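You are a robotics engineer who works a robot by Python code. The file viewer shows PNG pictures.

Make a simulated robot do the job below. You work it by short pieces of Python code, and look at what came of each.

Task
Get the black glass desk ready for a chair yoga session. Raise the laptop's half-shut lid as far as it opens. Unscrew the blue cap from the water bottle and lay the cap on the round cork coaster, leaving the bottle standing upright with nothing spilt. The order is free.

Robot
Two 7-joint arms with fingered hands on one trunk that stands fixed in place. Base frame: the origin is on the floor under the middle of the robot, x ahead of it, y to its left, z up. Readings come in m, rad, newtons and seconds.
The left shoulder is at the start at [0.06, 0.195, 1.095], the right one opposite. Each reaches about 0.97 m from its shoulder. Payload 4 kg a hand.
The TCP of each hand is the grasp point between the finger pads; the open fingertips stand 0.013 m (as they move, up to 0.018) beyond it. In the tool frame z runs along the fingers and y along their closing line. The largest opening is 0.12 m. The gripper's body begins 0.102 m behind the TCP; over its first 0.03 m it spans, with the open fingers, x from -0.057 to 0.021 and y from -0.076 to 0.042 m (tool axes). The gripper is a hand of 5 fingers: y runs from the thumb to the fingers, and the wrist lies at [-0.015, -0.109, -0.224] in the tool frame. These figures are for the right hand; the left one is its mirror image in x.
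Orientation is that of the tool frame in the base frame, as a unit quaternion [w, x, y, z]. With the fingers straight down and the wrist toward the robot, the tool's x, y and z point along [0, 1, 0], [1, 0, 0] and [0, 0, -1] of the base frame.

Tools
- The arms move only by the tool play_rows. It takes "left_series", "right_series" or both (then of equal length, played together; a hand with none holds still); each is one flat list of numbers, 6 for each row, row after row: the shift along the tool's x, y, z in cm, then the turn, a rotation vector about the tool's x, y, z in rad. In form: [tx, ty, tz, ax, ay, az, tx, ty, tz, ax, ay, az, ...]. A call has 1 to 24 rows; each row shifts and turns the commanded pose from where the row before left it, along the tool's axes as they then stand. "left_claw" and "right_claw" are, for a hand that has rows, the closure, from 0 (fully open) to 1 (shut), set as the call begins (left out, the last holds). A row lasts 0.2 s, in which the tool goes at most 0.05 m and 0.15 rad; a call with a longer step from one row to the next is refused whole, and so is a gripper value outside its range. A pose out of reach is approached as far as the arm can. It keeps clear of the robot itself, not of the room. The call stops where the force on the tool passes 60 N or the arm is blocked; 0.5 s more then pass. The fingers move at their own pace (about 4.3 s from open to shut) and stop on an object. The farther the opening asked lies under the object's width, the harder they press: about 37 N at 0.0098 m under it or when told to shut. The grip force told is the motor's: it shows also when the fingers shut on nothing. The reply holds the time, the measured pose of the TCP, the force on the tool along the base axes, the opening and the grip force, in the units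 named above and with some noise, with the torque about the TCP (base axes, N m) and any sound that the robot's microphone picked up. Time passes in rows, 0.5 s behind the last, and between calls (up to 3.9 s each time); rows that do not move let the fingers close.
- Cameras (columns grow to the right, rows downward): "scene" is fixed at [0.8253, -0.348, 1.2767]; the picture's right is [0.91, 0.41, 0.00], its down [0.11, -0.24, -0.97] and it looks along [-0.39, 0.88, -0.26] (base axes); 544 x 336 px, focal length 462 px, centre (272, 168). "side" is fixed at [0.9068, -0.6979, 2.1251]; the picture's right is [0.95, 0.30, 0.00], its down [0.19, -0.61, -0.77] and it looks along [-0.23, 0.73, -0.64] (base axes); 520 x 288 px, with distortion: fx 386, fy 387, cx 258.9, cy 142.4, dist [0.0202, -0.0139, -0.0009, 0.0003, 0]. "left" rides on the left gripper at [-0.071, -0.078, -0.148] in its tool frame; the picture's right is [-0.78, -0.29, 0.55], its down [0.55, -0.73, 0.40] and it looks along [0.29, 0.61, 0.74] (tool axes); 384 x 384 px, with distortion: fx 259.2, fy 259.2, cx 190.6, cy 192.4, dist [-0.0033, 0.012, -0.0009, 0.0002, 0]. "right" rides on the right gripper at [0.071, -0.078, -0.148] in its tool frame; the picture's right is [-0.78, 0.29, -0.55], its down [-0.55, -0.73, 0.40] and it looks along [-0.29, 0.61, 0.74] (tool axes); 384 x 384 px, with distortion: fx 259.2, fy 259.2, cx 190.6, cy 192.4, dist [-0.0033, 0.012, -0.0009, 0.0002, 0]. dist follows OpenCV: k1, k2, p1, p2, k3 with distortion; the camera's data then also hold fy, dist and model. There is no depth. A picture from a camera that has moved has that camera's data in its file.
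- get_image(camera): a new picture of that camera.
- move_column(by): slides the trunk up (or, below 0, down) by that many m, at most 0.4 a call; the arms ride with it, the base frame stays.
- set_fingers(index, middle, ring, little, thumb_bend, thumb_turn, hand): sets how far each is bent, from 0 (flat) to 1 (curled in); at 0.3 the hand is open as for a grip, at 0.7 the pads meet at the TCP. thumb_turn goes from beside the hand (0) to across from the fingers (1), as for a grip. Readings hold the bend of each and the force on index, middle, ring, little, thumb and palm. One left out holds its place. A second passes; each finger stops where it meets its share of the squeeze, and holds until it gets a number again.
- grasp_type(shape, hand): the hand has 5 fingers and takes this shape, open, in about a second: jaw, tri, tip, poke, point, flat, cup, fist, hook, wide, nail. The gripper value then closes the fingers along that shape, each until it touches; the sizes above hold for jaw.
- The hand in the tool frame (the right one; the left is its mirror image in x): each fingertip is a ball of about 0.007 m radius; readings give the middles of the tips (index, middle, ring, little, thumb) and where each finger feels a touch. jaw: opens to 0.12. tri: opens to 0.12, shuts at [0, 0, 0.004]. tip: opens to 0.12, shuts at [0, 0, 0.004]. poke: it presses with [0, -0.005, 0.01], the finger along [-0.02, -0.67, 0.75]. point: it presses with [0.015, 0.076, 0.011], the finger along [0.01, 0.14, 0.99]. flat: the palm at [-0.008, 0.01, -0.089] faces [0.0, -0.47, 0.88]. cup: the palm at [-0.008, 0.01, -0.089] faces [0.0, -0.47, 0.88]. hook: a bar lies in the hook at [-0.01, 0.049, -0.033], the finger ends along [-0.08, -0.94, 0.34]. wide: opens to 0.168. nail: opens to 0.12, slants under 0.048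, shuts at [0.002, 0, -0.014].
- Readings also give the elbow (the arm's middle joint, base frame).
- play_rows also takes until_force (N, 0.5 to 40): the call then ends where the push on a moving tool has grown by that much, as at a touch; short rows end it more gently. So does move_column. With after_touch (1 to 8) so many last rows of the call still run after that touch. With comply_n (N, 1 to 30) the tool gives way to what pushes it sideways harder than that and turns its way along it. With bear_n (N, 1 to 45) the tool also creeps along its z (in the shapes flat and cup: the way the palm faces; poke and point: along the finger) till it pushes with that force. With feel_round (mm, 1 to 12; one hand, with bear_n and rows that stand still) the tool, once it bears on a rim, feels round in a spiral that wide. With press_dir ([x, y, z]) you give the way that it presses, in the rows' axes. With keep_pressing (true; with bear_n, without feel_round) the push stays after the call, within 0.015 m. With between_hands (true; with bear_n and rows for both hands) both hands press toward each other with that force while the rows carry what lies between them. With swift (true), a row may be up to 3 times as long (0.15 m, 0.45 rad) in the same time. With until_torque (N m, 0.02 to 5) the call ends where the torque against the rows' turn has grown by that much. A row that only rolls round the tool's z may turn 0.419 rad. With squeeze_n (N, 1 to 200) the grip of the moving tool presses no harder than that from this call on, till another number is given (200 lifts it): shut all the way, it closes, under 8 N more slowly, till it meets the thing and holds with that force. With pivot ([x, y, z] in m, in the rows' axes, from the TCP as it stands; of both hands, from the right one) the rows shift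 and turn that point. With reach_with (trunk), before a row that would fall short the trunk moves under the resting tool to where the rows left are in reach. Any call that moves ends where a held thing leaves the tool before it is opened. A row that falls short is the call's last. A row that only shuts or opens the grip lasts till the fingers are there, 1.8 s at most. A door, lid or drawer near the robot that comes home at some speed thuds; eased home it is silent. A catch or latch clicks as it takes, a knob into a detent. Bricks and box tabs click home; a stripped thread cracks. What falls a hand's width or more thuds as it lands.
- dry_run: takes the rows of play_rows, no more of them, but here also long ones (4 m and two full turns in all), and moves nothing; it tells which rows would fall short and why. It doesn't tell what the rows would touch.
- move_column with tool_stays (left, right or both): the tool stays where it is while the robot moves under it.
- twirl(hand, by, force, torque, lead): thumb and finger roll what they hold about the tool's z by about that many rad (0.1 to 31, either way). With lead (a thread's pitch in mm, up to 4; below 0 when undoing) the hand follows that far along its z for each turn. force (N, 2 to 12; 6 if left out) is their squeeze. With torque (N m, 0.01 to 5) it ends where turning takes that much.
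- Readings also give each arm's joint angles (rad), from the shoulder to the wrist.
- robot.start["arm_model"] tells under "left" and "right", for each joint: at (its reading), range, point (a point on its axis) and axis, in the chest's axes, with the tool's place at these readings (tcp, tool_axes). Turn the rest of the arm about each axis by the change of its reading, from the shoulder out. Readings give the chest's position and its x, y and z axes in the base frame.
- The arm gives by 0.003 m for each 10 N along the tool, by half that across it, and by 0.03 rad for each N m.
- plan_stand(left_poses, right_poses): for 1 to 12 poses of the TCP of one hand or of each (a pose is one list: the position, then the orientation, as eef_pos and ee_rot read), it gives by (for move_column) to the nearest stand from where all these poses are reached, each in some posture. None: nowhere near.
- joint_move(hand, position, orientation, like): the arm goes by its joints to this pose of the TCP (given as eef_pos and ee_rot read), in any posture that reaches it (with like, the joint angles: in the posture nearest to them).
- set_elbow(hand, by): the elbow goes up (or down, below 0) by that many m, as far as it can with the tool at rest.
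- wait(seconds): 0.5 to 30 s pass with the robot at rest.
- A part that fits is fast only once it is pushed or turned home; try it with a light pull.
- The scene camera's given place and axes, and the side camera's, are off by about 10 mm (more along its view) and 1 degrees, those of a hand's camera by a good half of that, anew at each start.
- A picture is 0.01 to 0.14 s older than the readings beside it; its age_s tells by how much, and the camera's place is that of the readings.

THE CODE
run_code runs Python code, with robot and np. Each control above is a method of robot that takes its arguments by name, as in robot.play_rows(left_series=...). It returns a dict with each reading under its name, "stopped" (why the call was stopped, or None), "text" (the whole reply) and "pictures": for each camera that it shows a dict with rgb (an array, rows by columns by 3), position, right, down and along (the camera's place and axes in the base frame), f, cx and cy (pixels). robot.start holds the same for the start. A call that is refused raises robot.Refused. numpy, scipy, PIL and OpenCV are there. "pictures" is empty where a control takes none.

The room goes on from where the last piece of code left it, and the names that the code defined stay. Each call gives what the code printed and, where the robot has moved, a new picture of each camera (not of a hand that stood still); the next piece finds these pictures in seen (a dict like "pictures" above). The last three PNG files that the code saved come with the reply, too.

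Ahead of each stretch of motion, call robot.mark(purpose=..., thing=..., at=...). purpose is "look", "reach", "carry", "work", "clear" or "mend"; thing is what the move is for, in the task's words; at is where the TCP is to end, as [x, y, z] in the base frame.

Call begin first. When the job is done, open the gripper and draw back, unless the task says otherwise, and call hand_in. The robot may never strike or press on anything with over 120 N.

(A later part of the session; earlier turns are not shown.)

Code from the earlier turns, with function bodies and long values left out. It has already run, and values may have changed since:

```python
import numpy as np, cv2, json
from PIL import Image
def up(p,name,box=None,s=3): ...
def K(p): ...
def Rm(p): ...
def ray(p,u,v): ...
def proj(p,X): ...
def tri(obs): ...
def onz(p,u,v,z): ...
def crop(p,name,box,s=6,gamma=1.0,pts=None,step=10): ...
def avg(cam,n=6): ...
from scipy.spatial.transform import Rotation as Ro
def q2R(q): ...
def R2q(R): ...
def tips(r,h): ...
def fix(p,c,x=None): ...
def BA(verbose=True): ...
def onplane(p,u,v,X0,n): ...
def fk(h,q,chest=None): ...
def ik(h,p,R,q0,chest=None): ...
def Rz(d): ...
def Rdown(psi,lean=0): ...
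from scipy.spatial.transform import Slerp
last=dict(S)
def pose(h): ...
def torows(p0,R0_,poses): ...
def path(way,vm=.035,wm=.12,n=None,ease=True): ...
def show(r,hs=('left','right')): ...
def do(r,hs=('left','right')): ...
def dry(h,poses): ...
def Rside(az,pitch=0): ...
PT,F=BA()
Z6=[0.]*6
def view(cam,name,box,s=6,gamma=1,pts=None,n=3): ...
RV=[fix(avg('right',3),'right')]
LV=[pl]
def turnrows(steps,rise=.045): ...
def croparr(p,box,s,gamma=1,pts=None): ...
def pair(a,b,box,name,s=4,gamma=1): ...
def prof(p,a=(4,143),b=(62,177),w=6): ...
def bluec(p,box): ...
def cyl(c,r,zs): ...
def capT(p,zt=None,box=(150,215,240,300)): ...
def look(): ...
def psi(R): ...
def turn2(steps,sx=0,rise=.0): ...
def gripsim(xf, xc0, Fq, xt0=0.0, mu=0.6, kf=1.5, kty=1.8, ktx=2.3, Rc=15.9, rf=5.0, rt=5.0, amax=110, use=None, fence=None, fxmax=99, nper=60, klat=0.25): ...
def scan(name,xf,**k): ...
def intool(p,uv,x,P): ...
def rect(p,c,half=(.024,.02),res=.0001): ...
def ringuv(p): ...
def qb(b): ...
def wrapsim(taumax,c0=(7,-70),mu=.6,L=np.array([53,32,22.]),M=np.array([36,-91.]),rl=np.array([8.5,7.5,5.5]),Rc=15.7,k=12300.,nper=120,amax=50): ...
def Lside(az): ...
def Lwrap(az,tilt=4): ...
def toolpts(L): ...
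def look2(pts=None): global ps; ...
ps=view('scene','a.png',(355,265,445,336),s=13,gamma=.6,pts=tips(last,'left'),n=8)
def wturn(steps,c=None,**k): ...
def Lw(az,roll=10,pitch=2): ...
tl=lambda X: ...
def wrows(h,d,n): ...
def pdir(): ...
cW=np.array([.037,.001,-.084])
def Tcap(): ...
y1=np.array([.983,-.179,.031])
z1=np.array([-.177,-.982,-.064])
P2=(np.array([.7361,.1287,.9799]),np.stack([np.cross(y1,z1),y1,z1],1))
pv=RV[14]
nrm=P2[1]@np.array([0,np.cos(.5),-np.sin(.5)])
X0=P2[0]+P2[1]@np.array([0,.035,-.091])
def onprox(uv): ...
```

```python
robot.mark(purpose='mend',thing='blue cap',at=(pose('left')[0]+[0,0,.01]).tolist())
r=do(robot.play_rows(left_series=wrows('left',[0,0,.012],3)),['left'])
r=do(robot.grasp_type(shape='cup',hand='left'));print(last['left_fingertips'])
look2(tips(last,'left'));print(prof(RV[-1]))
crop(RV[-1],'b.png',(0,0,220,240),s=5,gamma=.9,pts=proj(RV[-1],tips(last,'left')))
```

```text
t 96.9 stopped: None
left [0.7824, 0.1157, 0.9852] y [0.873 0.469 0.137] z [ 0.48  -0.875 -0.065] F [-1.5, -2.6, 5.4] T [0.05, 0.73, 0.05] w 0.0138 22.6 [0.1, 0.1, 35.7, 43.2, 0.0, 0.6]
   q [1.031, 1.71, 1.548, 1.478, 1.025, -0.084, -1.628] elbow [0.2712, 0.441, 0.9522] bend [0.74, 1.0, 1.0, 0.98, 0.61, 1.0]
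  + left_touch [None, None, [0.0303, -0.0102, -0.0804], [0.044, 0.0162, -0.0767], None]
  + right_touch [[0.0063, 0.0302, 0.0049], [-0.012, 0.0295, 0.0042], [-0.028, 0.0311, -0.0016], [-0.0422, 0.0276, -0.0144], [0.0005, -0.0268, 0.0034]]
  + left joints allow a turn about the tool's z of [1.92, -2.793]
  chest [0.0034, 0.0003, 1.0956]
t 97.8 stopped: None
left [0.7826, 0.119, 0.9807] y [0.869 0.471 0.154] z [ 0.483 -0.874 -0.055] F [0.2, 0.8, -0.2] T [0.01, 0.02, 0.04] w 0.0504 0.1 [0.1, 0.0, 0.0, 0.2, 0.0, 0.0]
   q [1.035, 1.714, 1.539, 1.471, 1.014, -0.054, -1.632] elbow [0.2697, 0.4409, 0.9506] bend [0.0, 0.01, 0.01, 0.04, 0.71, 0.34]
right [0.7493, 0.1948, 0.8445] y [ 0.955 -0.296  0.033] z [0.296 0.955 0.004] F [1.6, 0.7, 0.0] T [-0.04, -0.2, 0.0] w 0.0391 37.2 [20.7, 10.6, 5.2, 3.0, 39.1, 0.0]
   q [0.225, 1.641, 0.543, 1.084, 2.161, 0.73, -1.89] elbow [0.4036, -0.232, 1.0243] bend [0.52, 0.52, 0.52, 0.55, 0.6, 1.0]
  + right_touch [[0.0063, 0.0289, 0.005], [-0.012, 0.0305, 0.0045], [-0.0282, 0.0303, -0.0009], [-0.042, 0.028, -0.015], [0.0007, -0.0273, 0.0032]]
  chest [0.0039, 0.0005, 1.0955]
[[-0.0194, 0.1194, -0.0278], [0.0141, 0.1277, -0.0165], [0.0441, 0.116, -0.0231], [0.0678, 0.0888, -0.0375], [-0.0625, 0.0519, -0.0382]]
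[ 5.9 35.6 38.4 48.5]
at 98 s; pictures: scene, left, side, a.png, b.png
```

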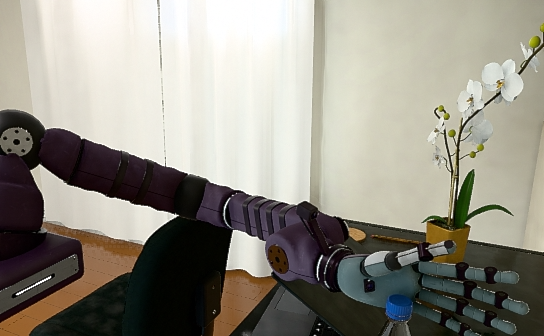

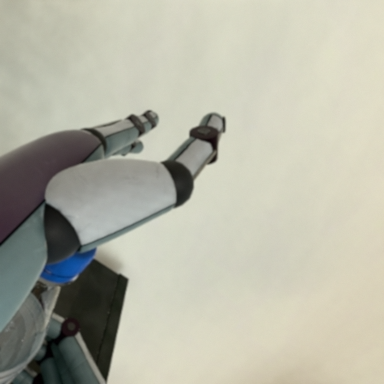

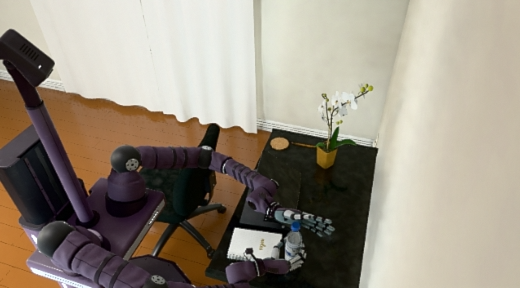

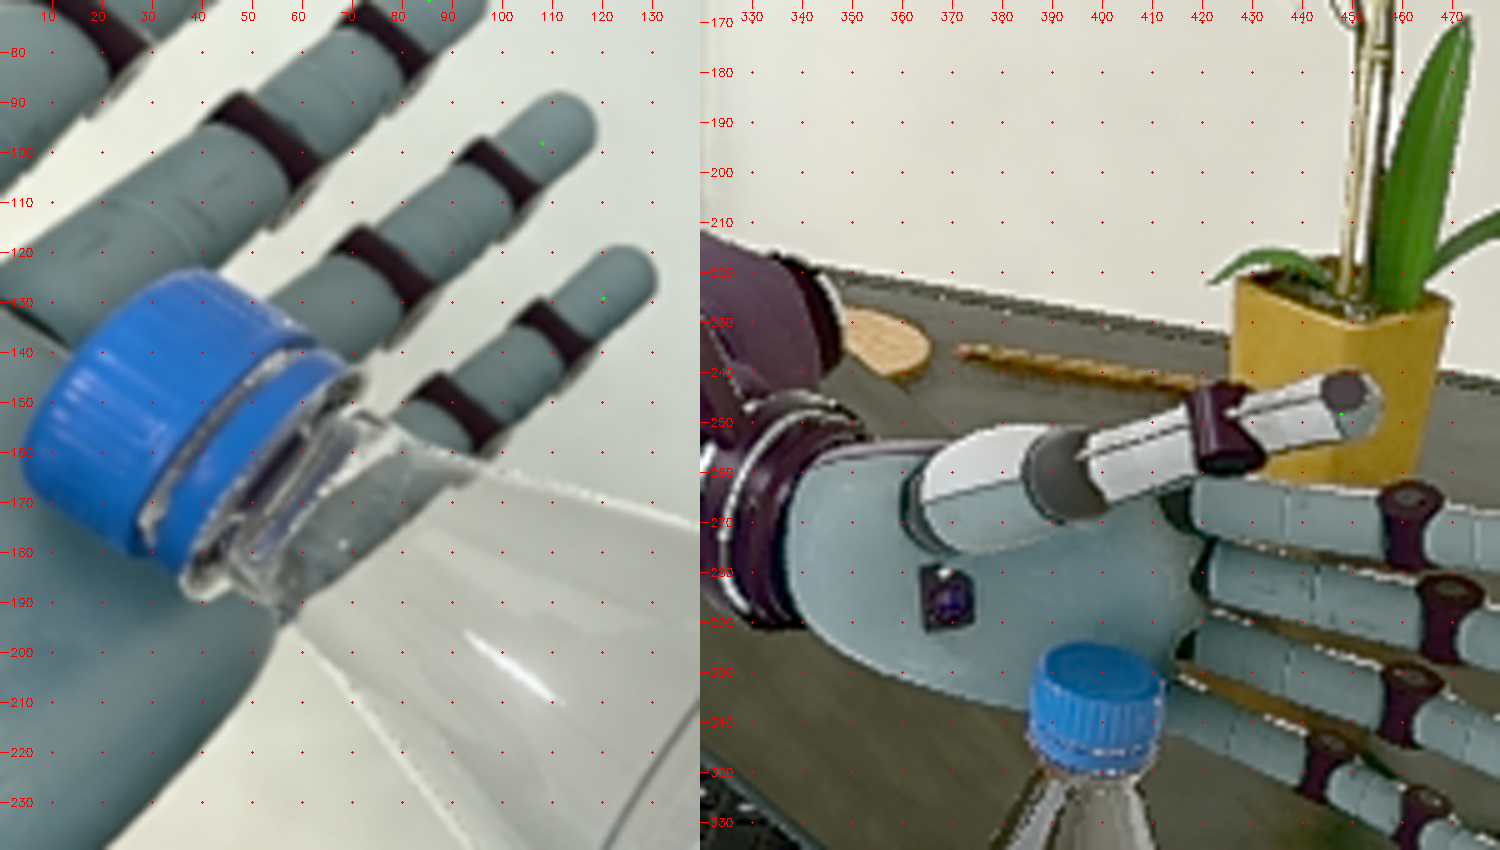

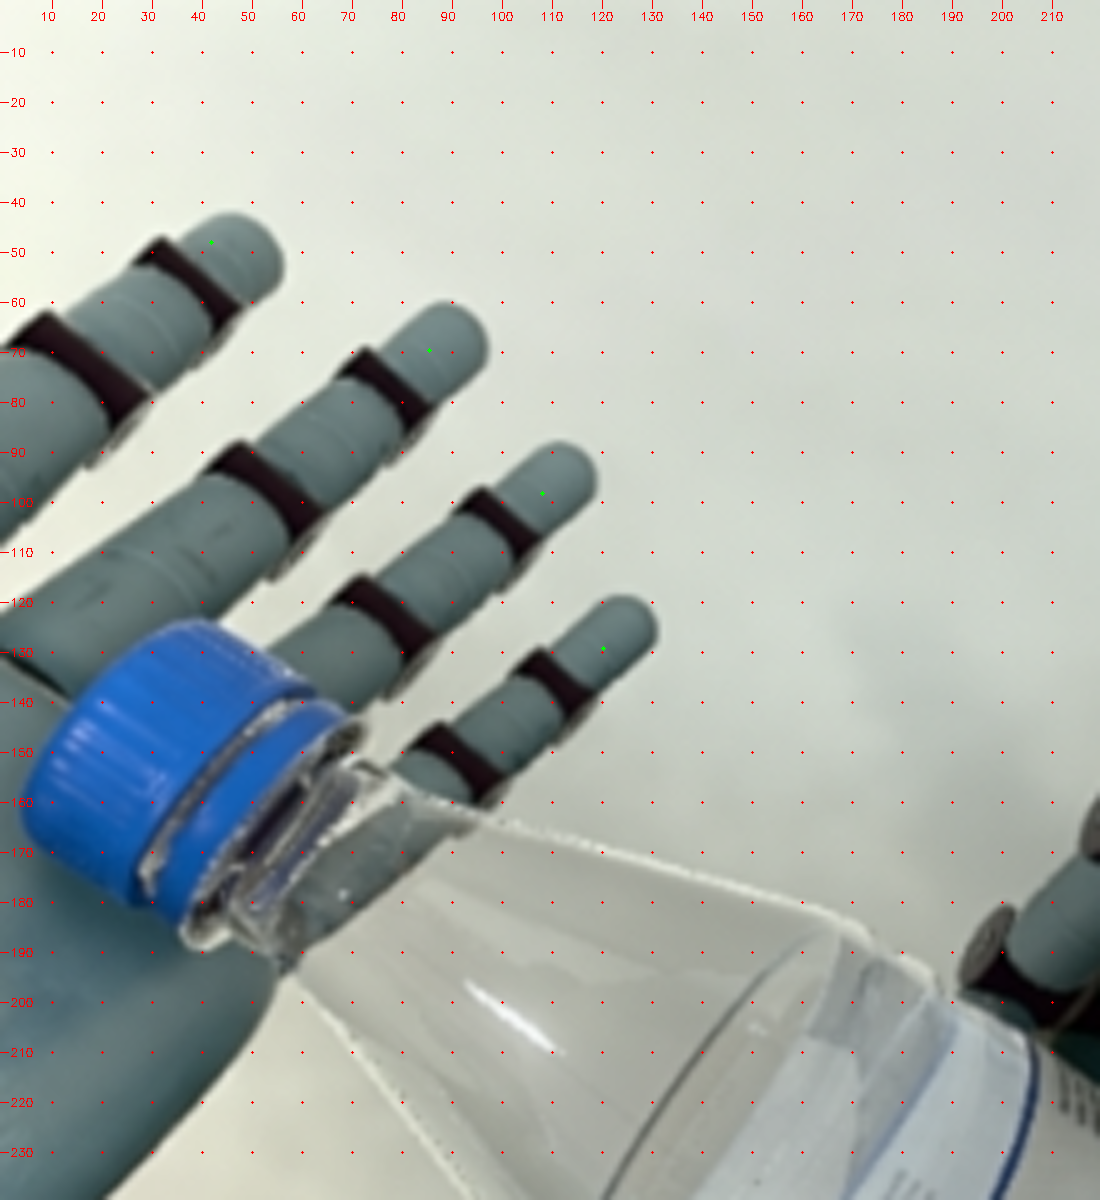

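```python
def Rspan(phi,th):
    f=np.array([np.cos(np.radians(phi)),np.sin(np.radians(phi)),0]);d=np.array([0,0,-1.]);t=np.radians(th)
    y=np.sin(t)*f+np.cos(t)*d;z=np.cos(t)*f-np.sin(t)*d
    return np.stack([np.cross(y,z),y,z],1)
def cspan(l,th): return np.array([.0105,.035+l*np.sin(np.radians(th)),-.091+l*np.cos(np.radians(th))])
CT=np.array([.752,.19,.962])
for q0 in (np.array(last['left_joint angles']),np.array([.7,1.1,.7,1.5,1.9,.5,-1.6])):
    q=q0
    pp=path([pose('left'),(CT+[0,0,.03]-Rspan(-35,20)@cspan(.03,20),Rspan(-35,20))])[::3]+[(CT-Rspan(a,20)@cspan(.03,20),Rspan(a,20)) for a in (-35,-15,5,25)]
    for p,R in pp:
        q,e=ik('left',p,R,q);a,b,pts=fk('left',q);print(np.round(p,3),np.round(q,2),round(e,4),np.round(pts[3],2),np.round(pts[5],2))
    print()
dry('left',pp)
```

```text
[0.783 0.12  0.982] [ 1.03  1.7   1.52  1.45  1.04 -0.05 -1.6 ] 0.0 [0.27 0.44 0.96] [0.58 0.27 0.96]
[0.785 0.13  0.996] [ 1.04  1.77  1.62  1.47  1.11 -0.21 -1.46] 0.0 [0.27 0.43 0.94] [0.58 0.27 0.98]
[0.787 0.141 1.011] [ 1.04  1.82  1.72  1.5   1.13 -0.39 -1.21] 0.0 [0.27 0.43 0.92] [0.58 0.27 1.  ]
[0.789 0.152 1.026] [ 1.02  1.84  1.79  1.5   1.19 -0.54 -0.94] 0.0 [0.27 0.42 0.92] [0.58 0.28 1.03]
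[0.791 0.163 1.041] [ 1.    1.83  1.85  1.49  1.28 -0.67 -0.69] 0.0 [0.27 0.42 0.93] [0.58 0.29 1.06]
[0.793 0.172 1.054] [ 0.98  1.82  1.9   1.47  1.37 -0.77 -0.47] 0.0 [0.28 0.42 0.93] [0.58 0.3  1.08]
[0.794 0.174 1.026] [ 1.    1.87  1.88  1.46  1.38 -0.75 -0.5 ] 0.0 [0.27 0.41 0.92] [0.58 0.3  1.05]
[0.797 0.189 1.026] [ 0.96  2.03  2.02  1.69  0.66 -0.9   0.07] 0.0001 [0.27 0.38 0.88] [0.55 0.24 1.05]
[0.794 0.204 1.026] [ 0.87  2.06  1.99  1.81  0.14 -1.14  0.52] 0.0001 [0.29 0.35 0.88] [0.55 0.17 1.05]
[0.787 0.218 1.026] [ 0.71  2.06  1.96  1.77 -0.24 -1.44  0.79] 0.0 [0.32 0.31 0.89] [0.57 0.1  1.05]

[0.783 0.12  0.982] [ 0.73  1.13  0.69  1.44  1.96  0.61 -1.75] 0.0 [0.32 0.43 1.14] [0.58 0.27 0.96]
[0.785 0.13  0.996] [ 0.78  1.13  0.76  1.47  2.    0.5  -1.52] 0.0 [0.31 0.44 1.14] [0.58 0.27 0.98]
[0.787 0.141 1.011] [ 0.85  1.15  0.88  1.5   2.02  0.32 -1.28] 0.0 [0.3  0.45 1.13] [0.58 0.27 1.  ]
[0.789 0.152 1.026] [ 0.94  1.22  1.06  1.52  2.11  0.12 -1.16] 0.0 [0.28 0.47 1.11] [0.58 0.28 1.03]
[0.791 0.163 1.041] [ 0.98  1.24  1.13  1.53  2.28 -0.03 -1.02] 0.0 [0.28 0.47 1.1 ] [0.58 0.29 1.06]
[0.793 0.172 1.054] [ 0.99  1.24  1.18  1.53  2.43 -0.14 -0.88] 0.0 [0.27 0.48 1.1 ] [0.58 0.3  1.08]
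[0.794 0.174 1.026] [ 1.01  1.3   1.18  1.52  2.43 -0.14 -0.91] 0.0 [0.27 0.48 1.08] [0.58 0.3  1.05]
[0.797 0.189 1.026] [ 0.8   0.98  0.77  1.76  2.86  0.46 -0.85] 0.0001 [0.29 0.44 1.19] [0.55 0.24 1.05]
[0.794 0.204 1.026] [-0.82  1.19 -1.27  1.78  2.86  0.63  0.95] 0.0008 [0.31 0.03 1.29] [0.55 0.17 1.05]
[0.787 0.218 1.026] [-0.98  1.5  -1.47  1.67  2.86  0.17  1.45] 0.0001 [ 0.28 -0.05  1.21] [0.57 0.1  1.05]

every row is in reach
left fingertips at the last pose, as now bent (base frame): [[0.791, 0.241, 0.904], [0.816, 0.215, 0.898], [0.821, 0.184, 0.906], [0.811, 0.153, 0.927], [0.744, 0.266, 0.964]]
at 98 s; pictures: scene, side
```

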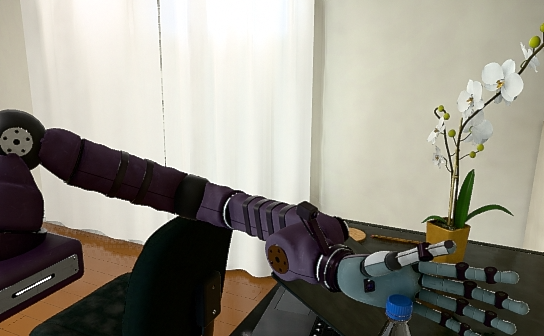

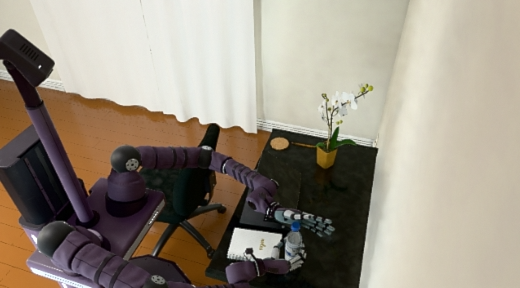

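```python
print('chair near end',tri([(F['scene'],152,238),(F['side'],183,172)]))
fT=np.array([0,.883,.47]);nT=np.array([0,-.47,.883]);MCP=np.array([.0105,.035,-.091])
CC=np.array([.752,.1905,.955])
p,R=pose('left');c_a=R.T@(CC-p);c_b=MCP+.02*fT+.036*nT;R1=Rdown(-55,28);print(c_a,c_b,R1@nT)
sl=Slerp([0,1],Ro.from_matrix([R,R1]));N=18;w=np.minimum(1,np.minimum(np.arange(1,N+1),np.arange(N,0,-1))/3.);u=np.clip(np.cumsum(w)/w.sum(),0,1)
pp=[(CC-sl(s).as_matrix()@((1-s)*c_a+s*c_b+.016*np.sin(np.pi*s**.7)*nT),sl(s).as_matrix()) for s in u]
print(np.round([p_+R_@np.array([.015,-.109,-.224]) for p_,R_ in pp],3)[::2])
robot.mark(purpose='mend',thing='blue cap',at=pp[-1][0].tolist())
r=do(robot.set_elbow(hand='left',by=.17),['left'])
if last['left_elbow'][2]>1.03:
    r=do(robot.play_rows(left_series=torows(*pose('left'),pp),left_claw=.4));print(last['left_fingertips'])
look2(tips(last,'left'))
```

```text
chair near end (array([0.1643, 0.4311, 0.8349]), [array([-2.2,  0.7]), array([ 1. , -0.5])])
[ 0.0308  0.0031 -0.0758] [ 0.0105  0.0357 -0.0498] [-0.0003  0.0004 -1.0003]
[[0.581 0.271 0.962]
 [0.584 0.291 0.963]
 [0.589 0.311 0.968]
 [0.596 0.326 0.976]
 [0.603 0.339 0.985]
 [0.611 0.349 0.997]
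 [0.619 0.357 1.01 ]
 [0.627 0.362 1.024]
 [0.634 0.364 1.038]]
t 100.2 stopped: None
left [0.7824, 0.1193, 0.982] y [0.867 0.472 0.156] z [ 0.485 -0.873 -0.055] F [-0.3, 0.2, 0.4] T [0.05, 0.03, -0.02] w 0.0598 0.0 [0.0, 0.0, 0.1, 0.0, 0.1, 0.0]
   q [0.791, 1.176, 0.778, 1.454, 1.93, 0.576, -1.845] elbow [0.3144, 0.4418, 1.1232] bend [0.0, 0.0, 0.0, 0.0, 0.36, 0.25]
  + right_touch [[0.0062, 0.0294, 0.0051], [-0.0114, 0.0288, 0.0045], [-0.0278, 0.0302, -0.0012], [-0.0426, 0.0265, -0.016], [0.0001, -0.0269, 0.0031]]
  chest [0.0036, 0.0007, 1.0954]
t 104.5 stopped: None
left [0.7397, 0.1918, 0.8949] y [ 0.501 -0.725  0.472] z [ 0.269 -0.387 -0.882] F [-0.5, -0.1, 0.3] T [0.03, -0.02, 0.03] w 0.0425 0.1 [0.1, 0.0, 0.0, 0.0, 0.0, 0.0]
   q [0.435, 0.894, 0.346, 1.22, 0.737, 0.749, -1.831] elbow [0.3336, 0.368, 1.2392] bend [0.08, 0.06, 0.08, 0.16, 0.33, 0.25]
right [0.7488, 0.1951, 0.8446] y [ 0.955 -0.295  0.03 ] z [0.295 0.956 0.002] F [-0.9, -0.6, 1.6] T [0.01, -0.11, 0.05] w 0.0397 37.1 [19.0, 10.1, 5.4, 2.9, 38.2, 0.1]
   q [0.229, 1.644, 0.548, 1.084, 2.157, 0.728, -1.892] elbow [0.4071, -0.2299, 1.0236] bend [0.52, 0.52, 0.52, 0.56, 0.6, 1.0]
  + right_touch [[0.0058, 0.0301, 0.0051], [-0.0112, 0.0295, 0.0041], [-0.0272, 0.0304, -0.0014], [-0.0428, 0.0278, -0.0138], [-0.0002, -0.0268, 0.0033]]
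  + left joints allow a turn about the tool's z of [1.222, -3.665]
  chest [0.0035, 0.0006, 1.0954]
[[-0.0191, 0.1032, -0.0113], [0.0108, 0.1176, -0.0076], [0.0379, 0.1036, -0.009], [0.0639, 0.0779, -0.0255], [-0.0629, 0.0569, -0.0393]]
at 105 s; pictures: scene, left, side, a.png
```

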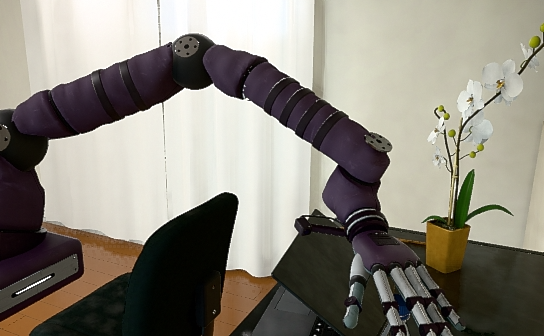

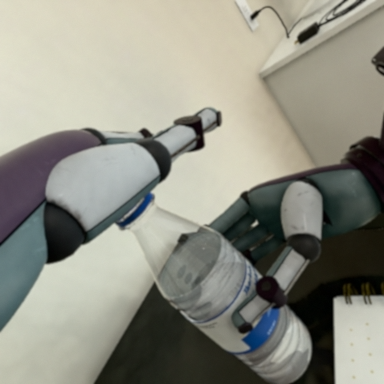

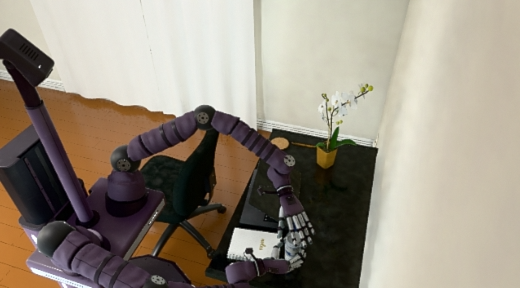

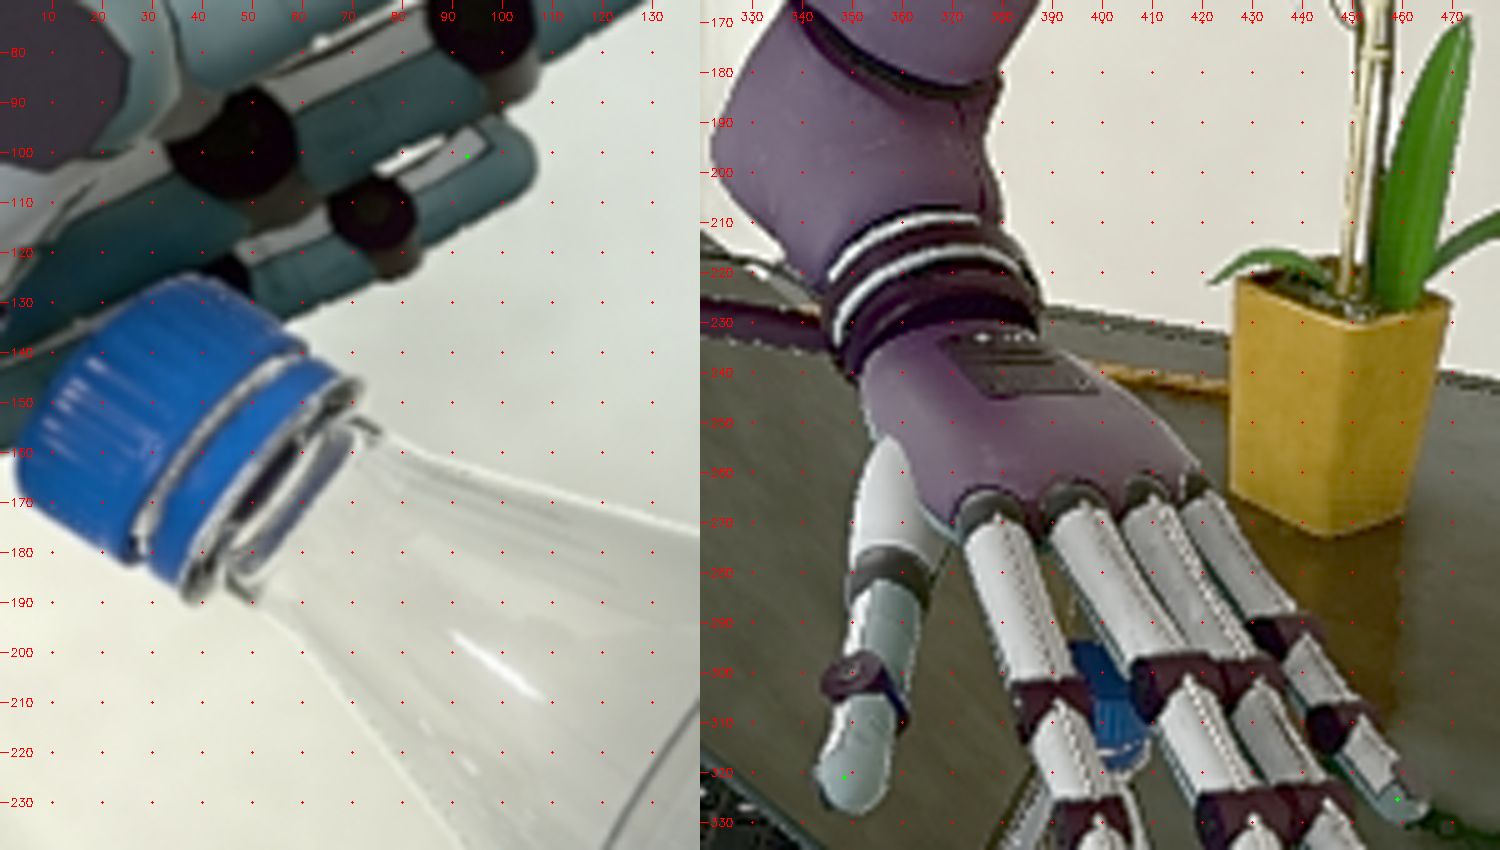

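```python
look2(tips(last,'left'))
pl=LV[-1];pr=RV[-1];pside=fix(avg('side',3),'side')
Image.fromarray(np.hstack([croparr(pl,(0,0,384,384),2,.8),croparr(pr,(0,0,384,384),2,.8)])).save('b.png')
Image.fromarray(croparr(ps,(0,0,544,336),3,.7)).save('c.png')
print(CC,cW)
```

```text
[0.752  0.1905 0.955 ] [ 0.037  0.001 -0.084]
at 107 s; pictures: a.png, b.png, c.png
```

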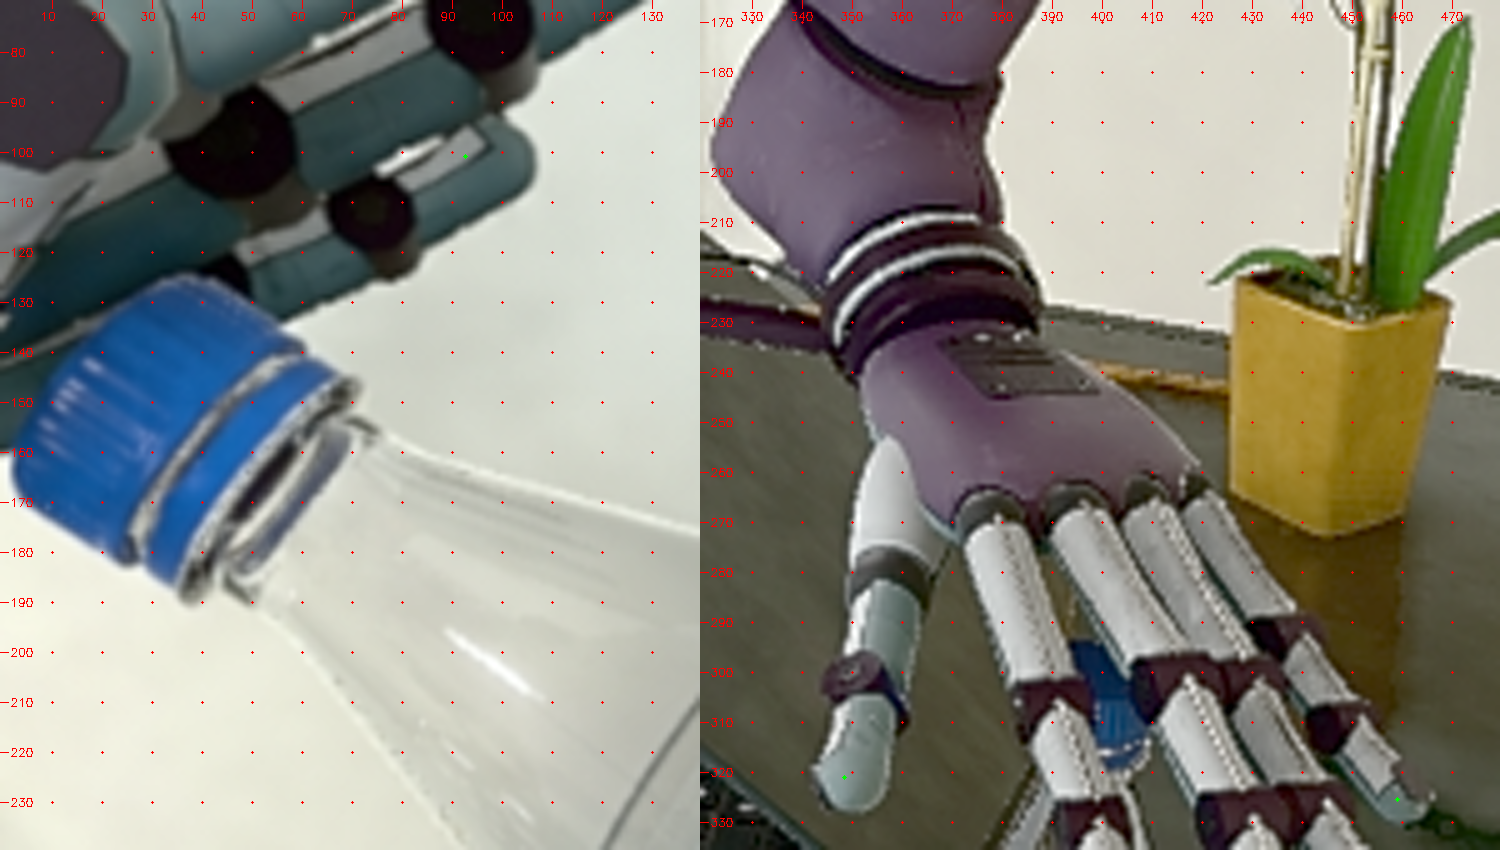

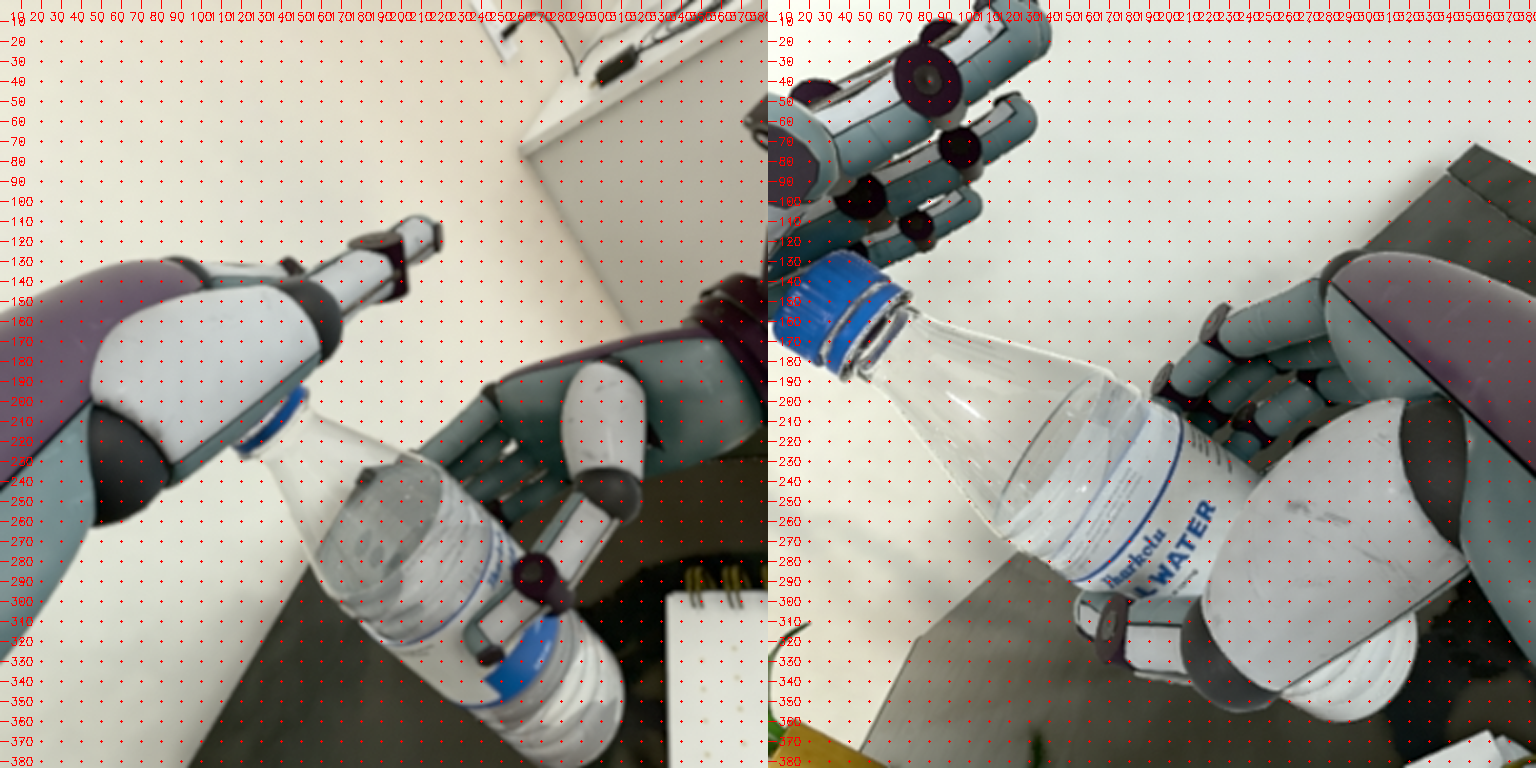

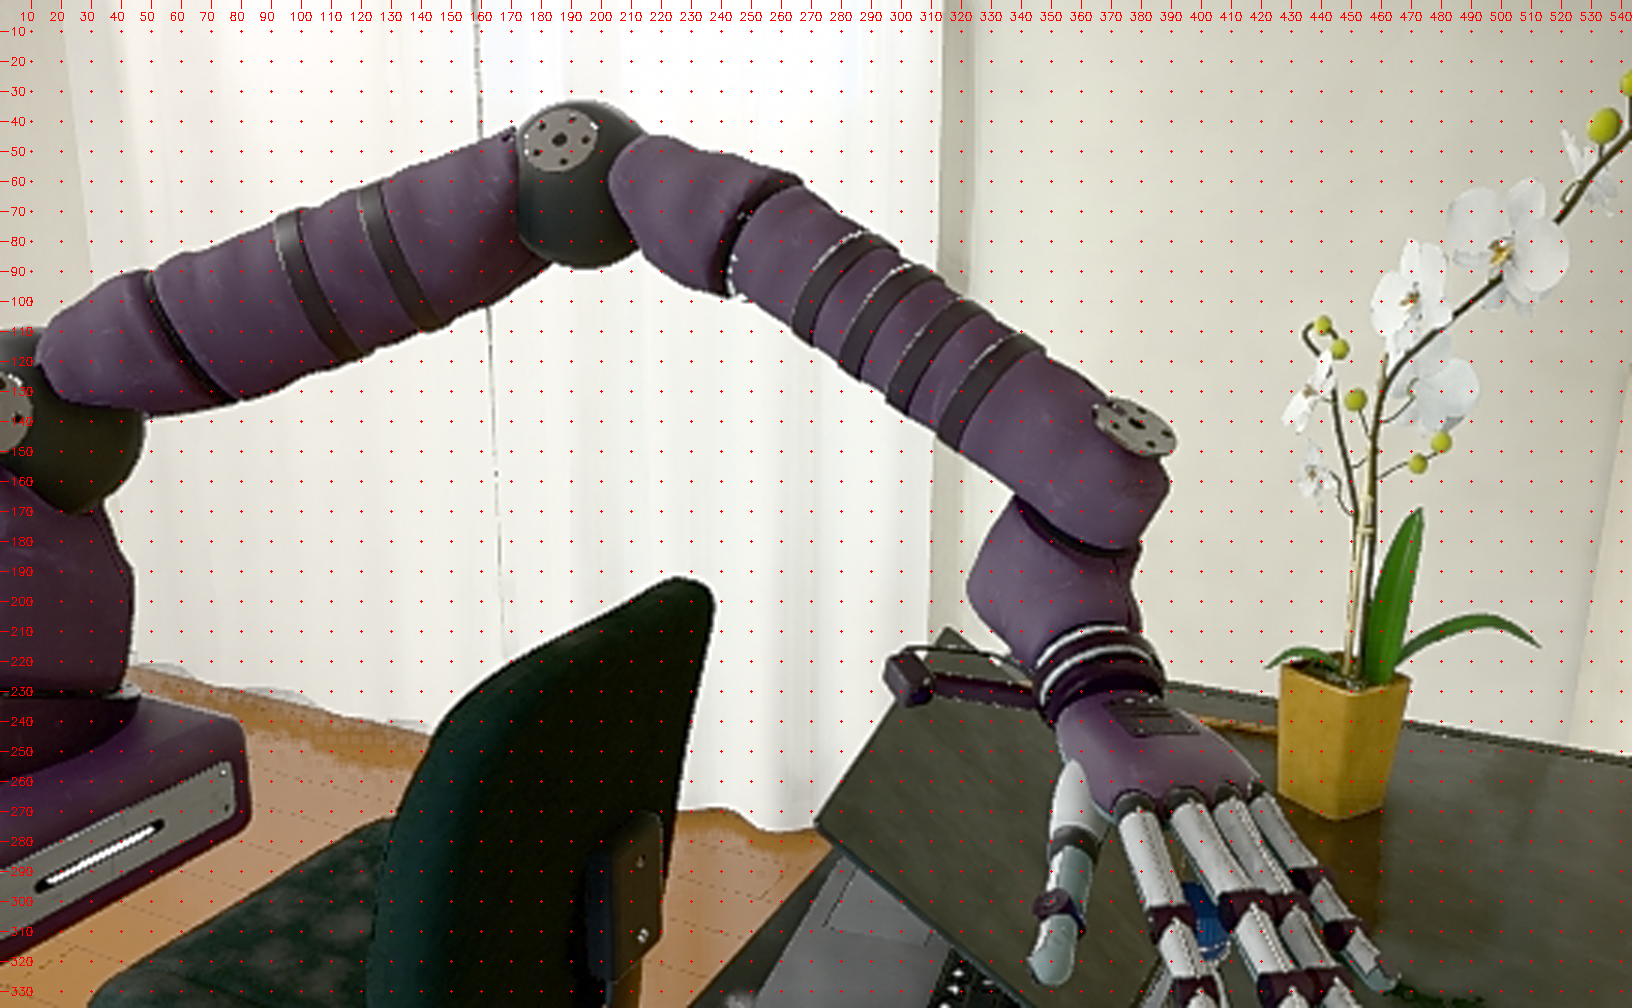

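```python
robot.mark(purpose='reach',thing='blue cap',at=pose('left')[0].tolist())
r=do(robot.play_rows(left_series=Z6*1,left_claw=0.8),('left',))
print(last['left_fingertips'],last['left_bend'])
look2(tips(last,'left'))
pl=LV[-1];pr=RV[-1]
Image.fromarray(np.hstack([croparr(pl,(80,80,280,280),4,.8),croparr(pr,(0,40,200,240),4,.8)])).save('b.png')
```

```text
t 108.8 stopped: None
left [0.7399, 0.1918, 0.895] y [ 0.507 -0.723  0.47 ] z [ 0.27  -0.385 -0.883] F [-0.2, -0.8, 0.6] T [0.01, 0.04, -0.01] w 0.0115 0.0 [0.0, 0.1, 0.1, 0.0, 0.0, 0.0]
   q [0.435, 0.894, 0.346, 1.22, 0.737, 0.749, -1.829] elbow [0.3319, 0.3688, 1.2386] bend [0.21, 0.19, 0.21, 0.34, 0.36, 0.25]
  + left_mean force [0.13, 0.3, -0.03]
  + right_mean force [-0.7, -0.21, 1.43]
  + right_touch [[0.0064, 0.0296, 0.0053], [-0.0104, 0.0291, 0.0043], [-0.0266, 0.0302, -0.0008], [-0.0419, 0.0274, -0.0133], [0.0001, -0.0269, 0.0034]]
  + left joints allow a turn about the tool's z of [1.222, -3.665]
  chest [0.0035, 0.0006, 1.0954]
[[-0.0159, 0.082, 0.0], [0.01, 0.0899, 0.0083], [0.0347, 0.0833, 0.002], [0.0593, 0.0625, -0.0177], [-0.0605, 0.0581, -0.0388]] [0.21, 0.19, 0.21, 0.34, 0.36, 0.25]
at 109 s; pictures: scene, left, side, a.png, b.png
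```

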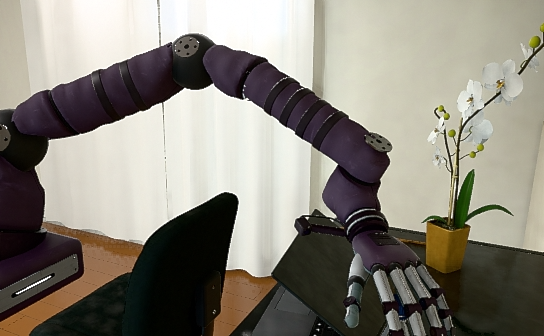

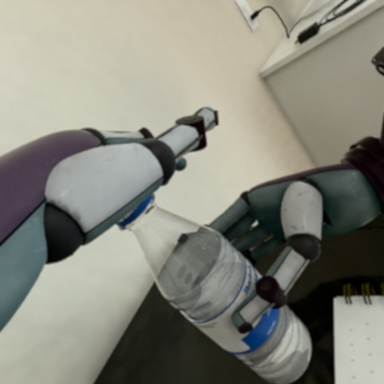

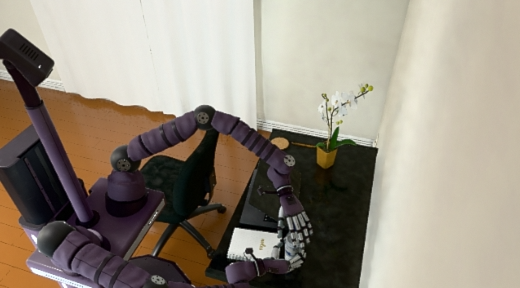

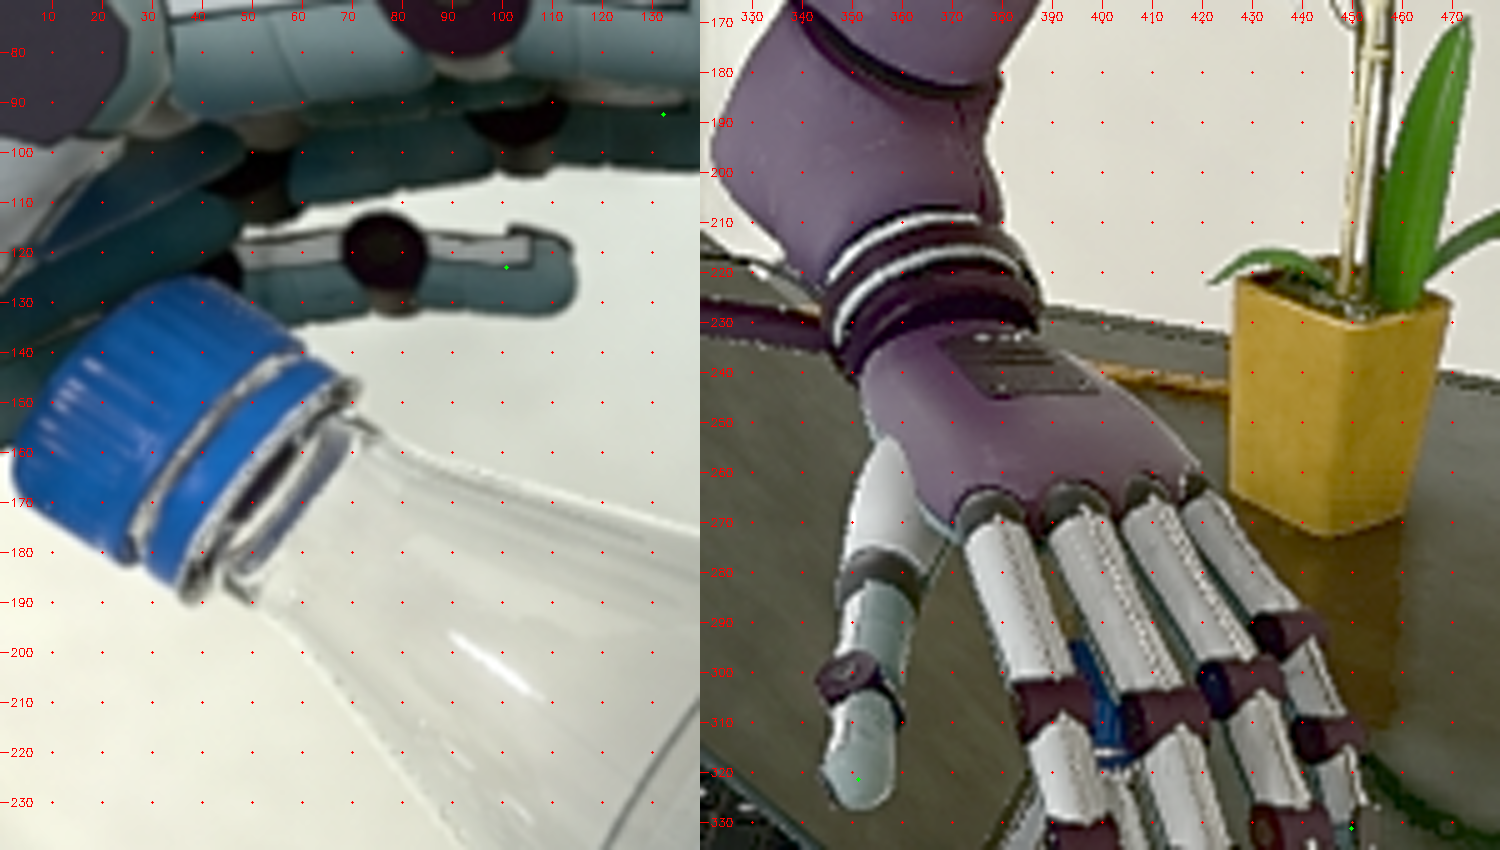

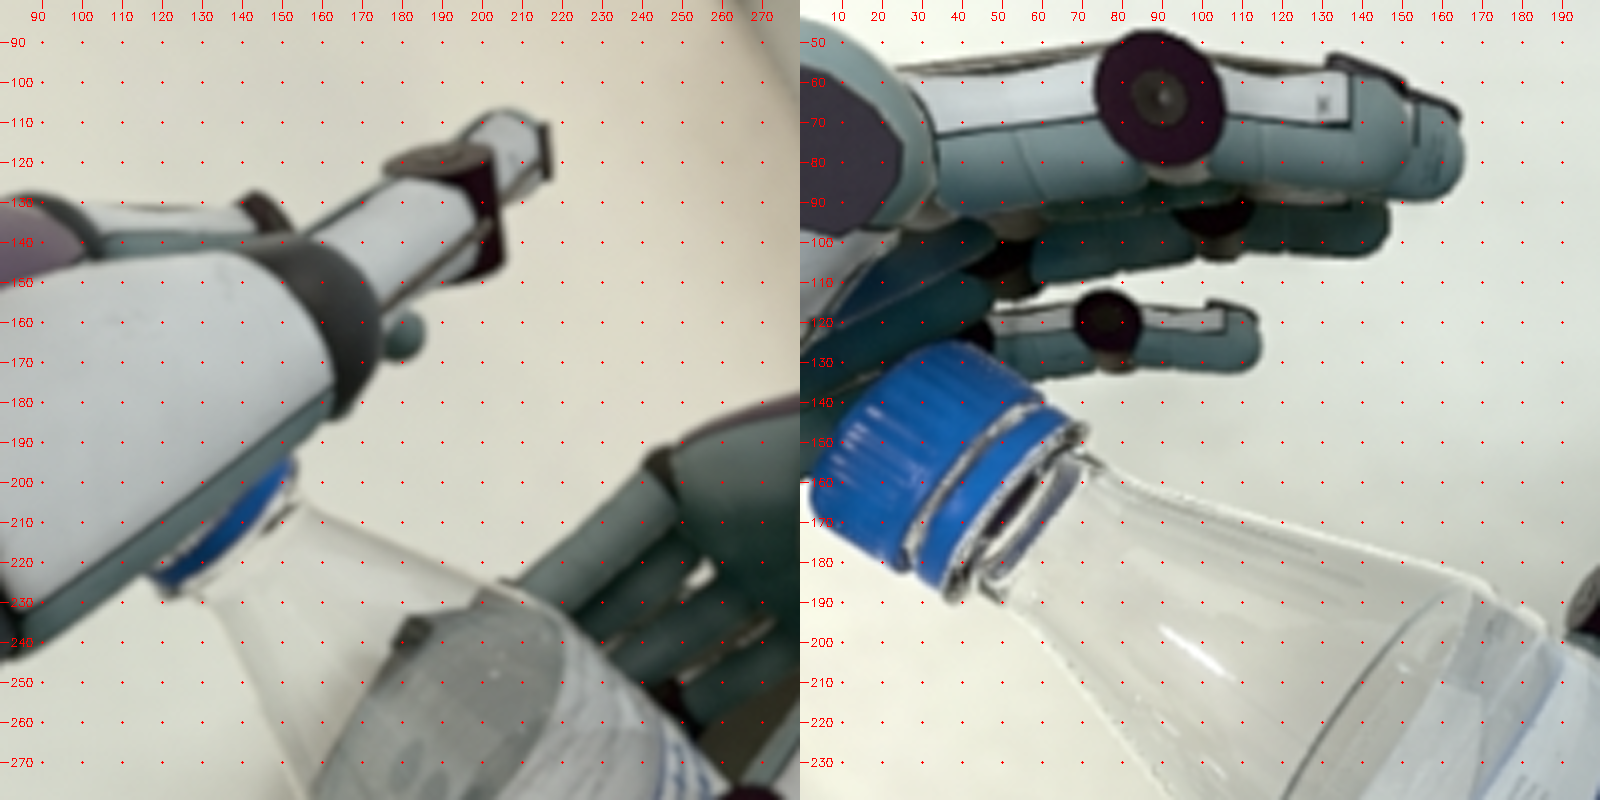

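```python
r=do(robot.set_fingers(middle=0.0,index=0.33,ring=0.33,hand='left'),('left',))
print(last['left_fingertips'],last['left_bend'])
look2(tips(last,'left'))
pl=LV[-1];pr=RV[-1]
Image.fromarray(np.hstack([croparr(pl,(80,80,280,280),4,.8),croparr(pr,(0,40,200,240),4,.8)])).save('b.png')
```

```text
t 109.9 stopped: None
left [0.7399, 0.1918, 0.895] y [ 0.507 -0.723  0.47 ] z [ 0.27  -0.385 -0.883] F [0.0, -0.5, -0.4] T [0.03, 0.0, 0.0] w 0.0561 0.0 [0.0, 0.1, 0.1, 0.1, 0.1, 0.1]
   q [0.435, 0.894, 0.346, 1.22, 0.737, 0.749, -1.829] elbow [0.3319, 0.3688, 1.2386] bend [0.33, 0.0, 0.32, 0.34, 0.36, 0.25]
  + left_mean force [-0.21, 0.34, -0.1]
  + right_mean force [-0.35, -0.12, 0.97]
  + right_touch [[0.0054, 0.0303, 0.0049], [-0.0109, 0.0291, 0.004], [-0.0274, 0.0301, -0.0011], [-0.0418, 0.0278, -0.0138], [-0.0001, -0.0267, 0.0036]]
  chest [0.0035, 0.0006, 1.0954]
[[-0.006, 0.0621, 0.0043], [0.01, 0.128, -0.0204], [0.0269, 0.0642, 0.0007], [0.0597, 0.0635, -0.0175], [-0.0624, 0.0564, -0.0392]] [0.33, 0.0, 0.32, 0.34, 0.36, 0.25]
at 110 s; pictures: scene, left, side, a.png, b.png
```

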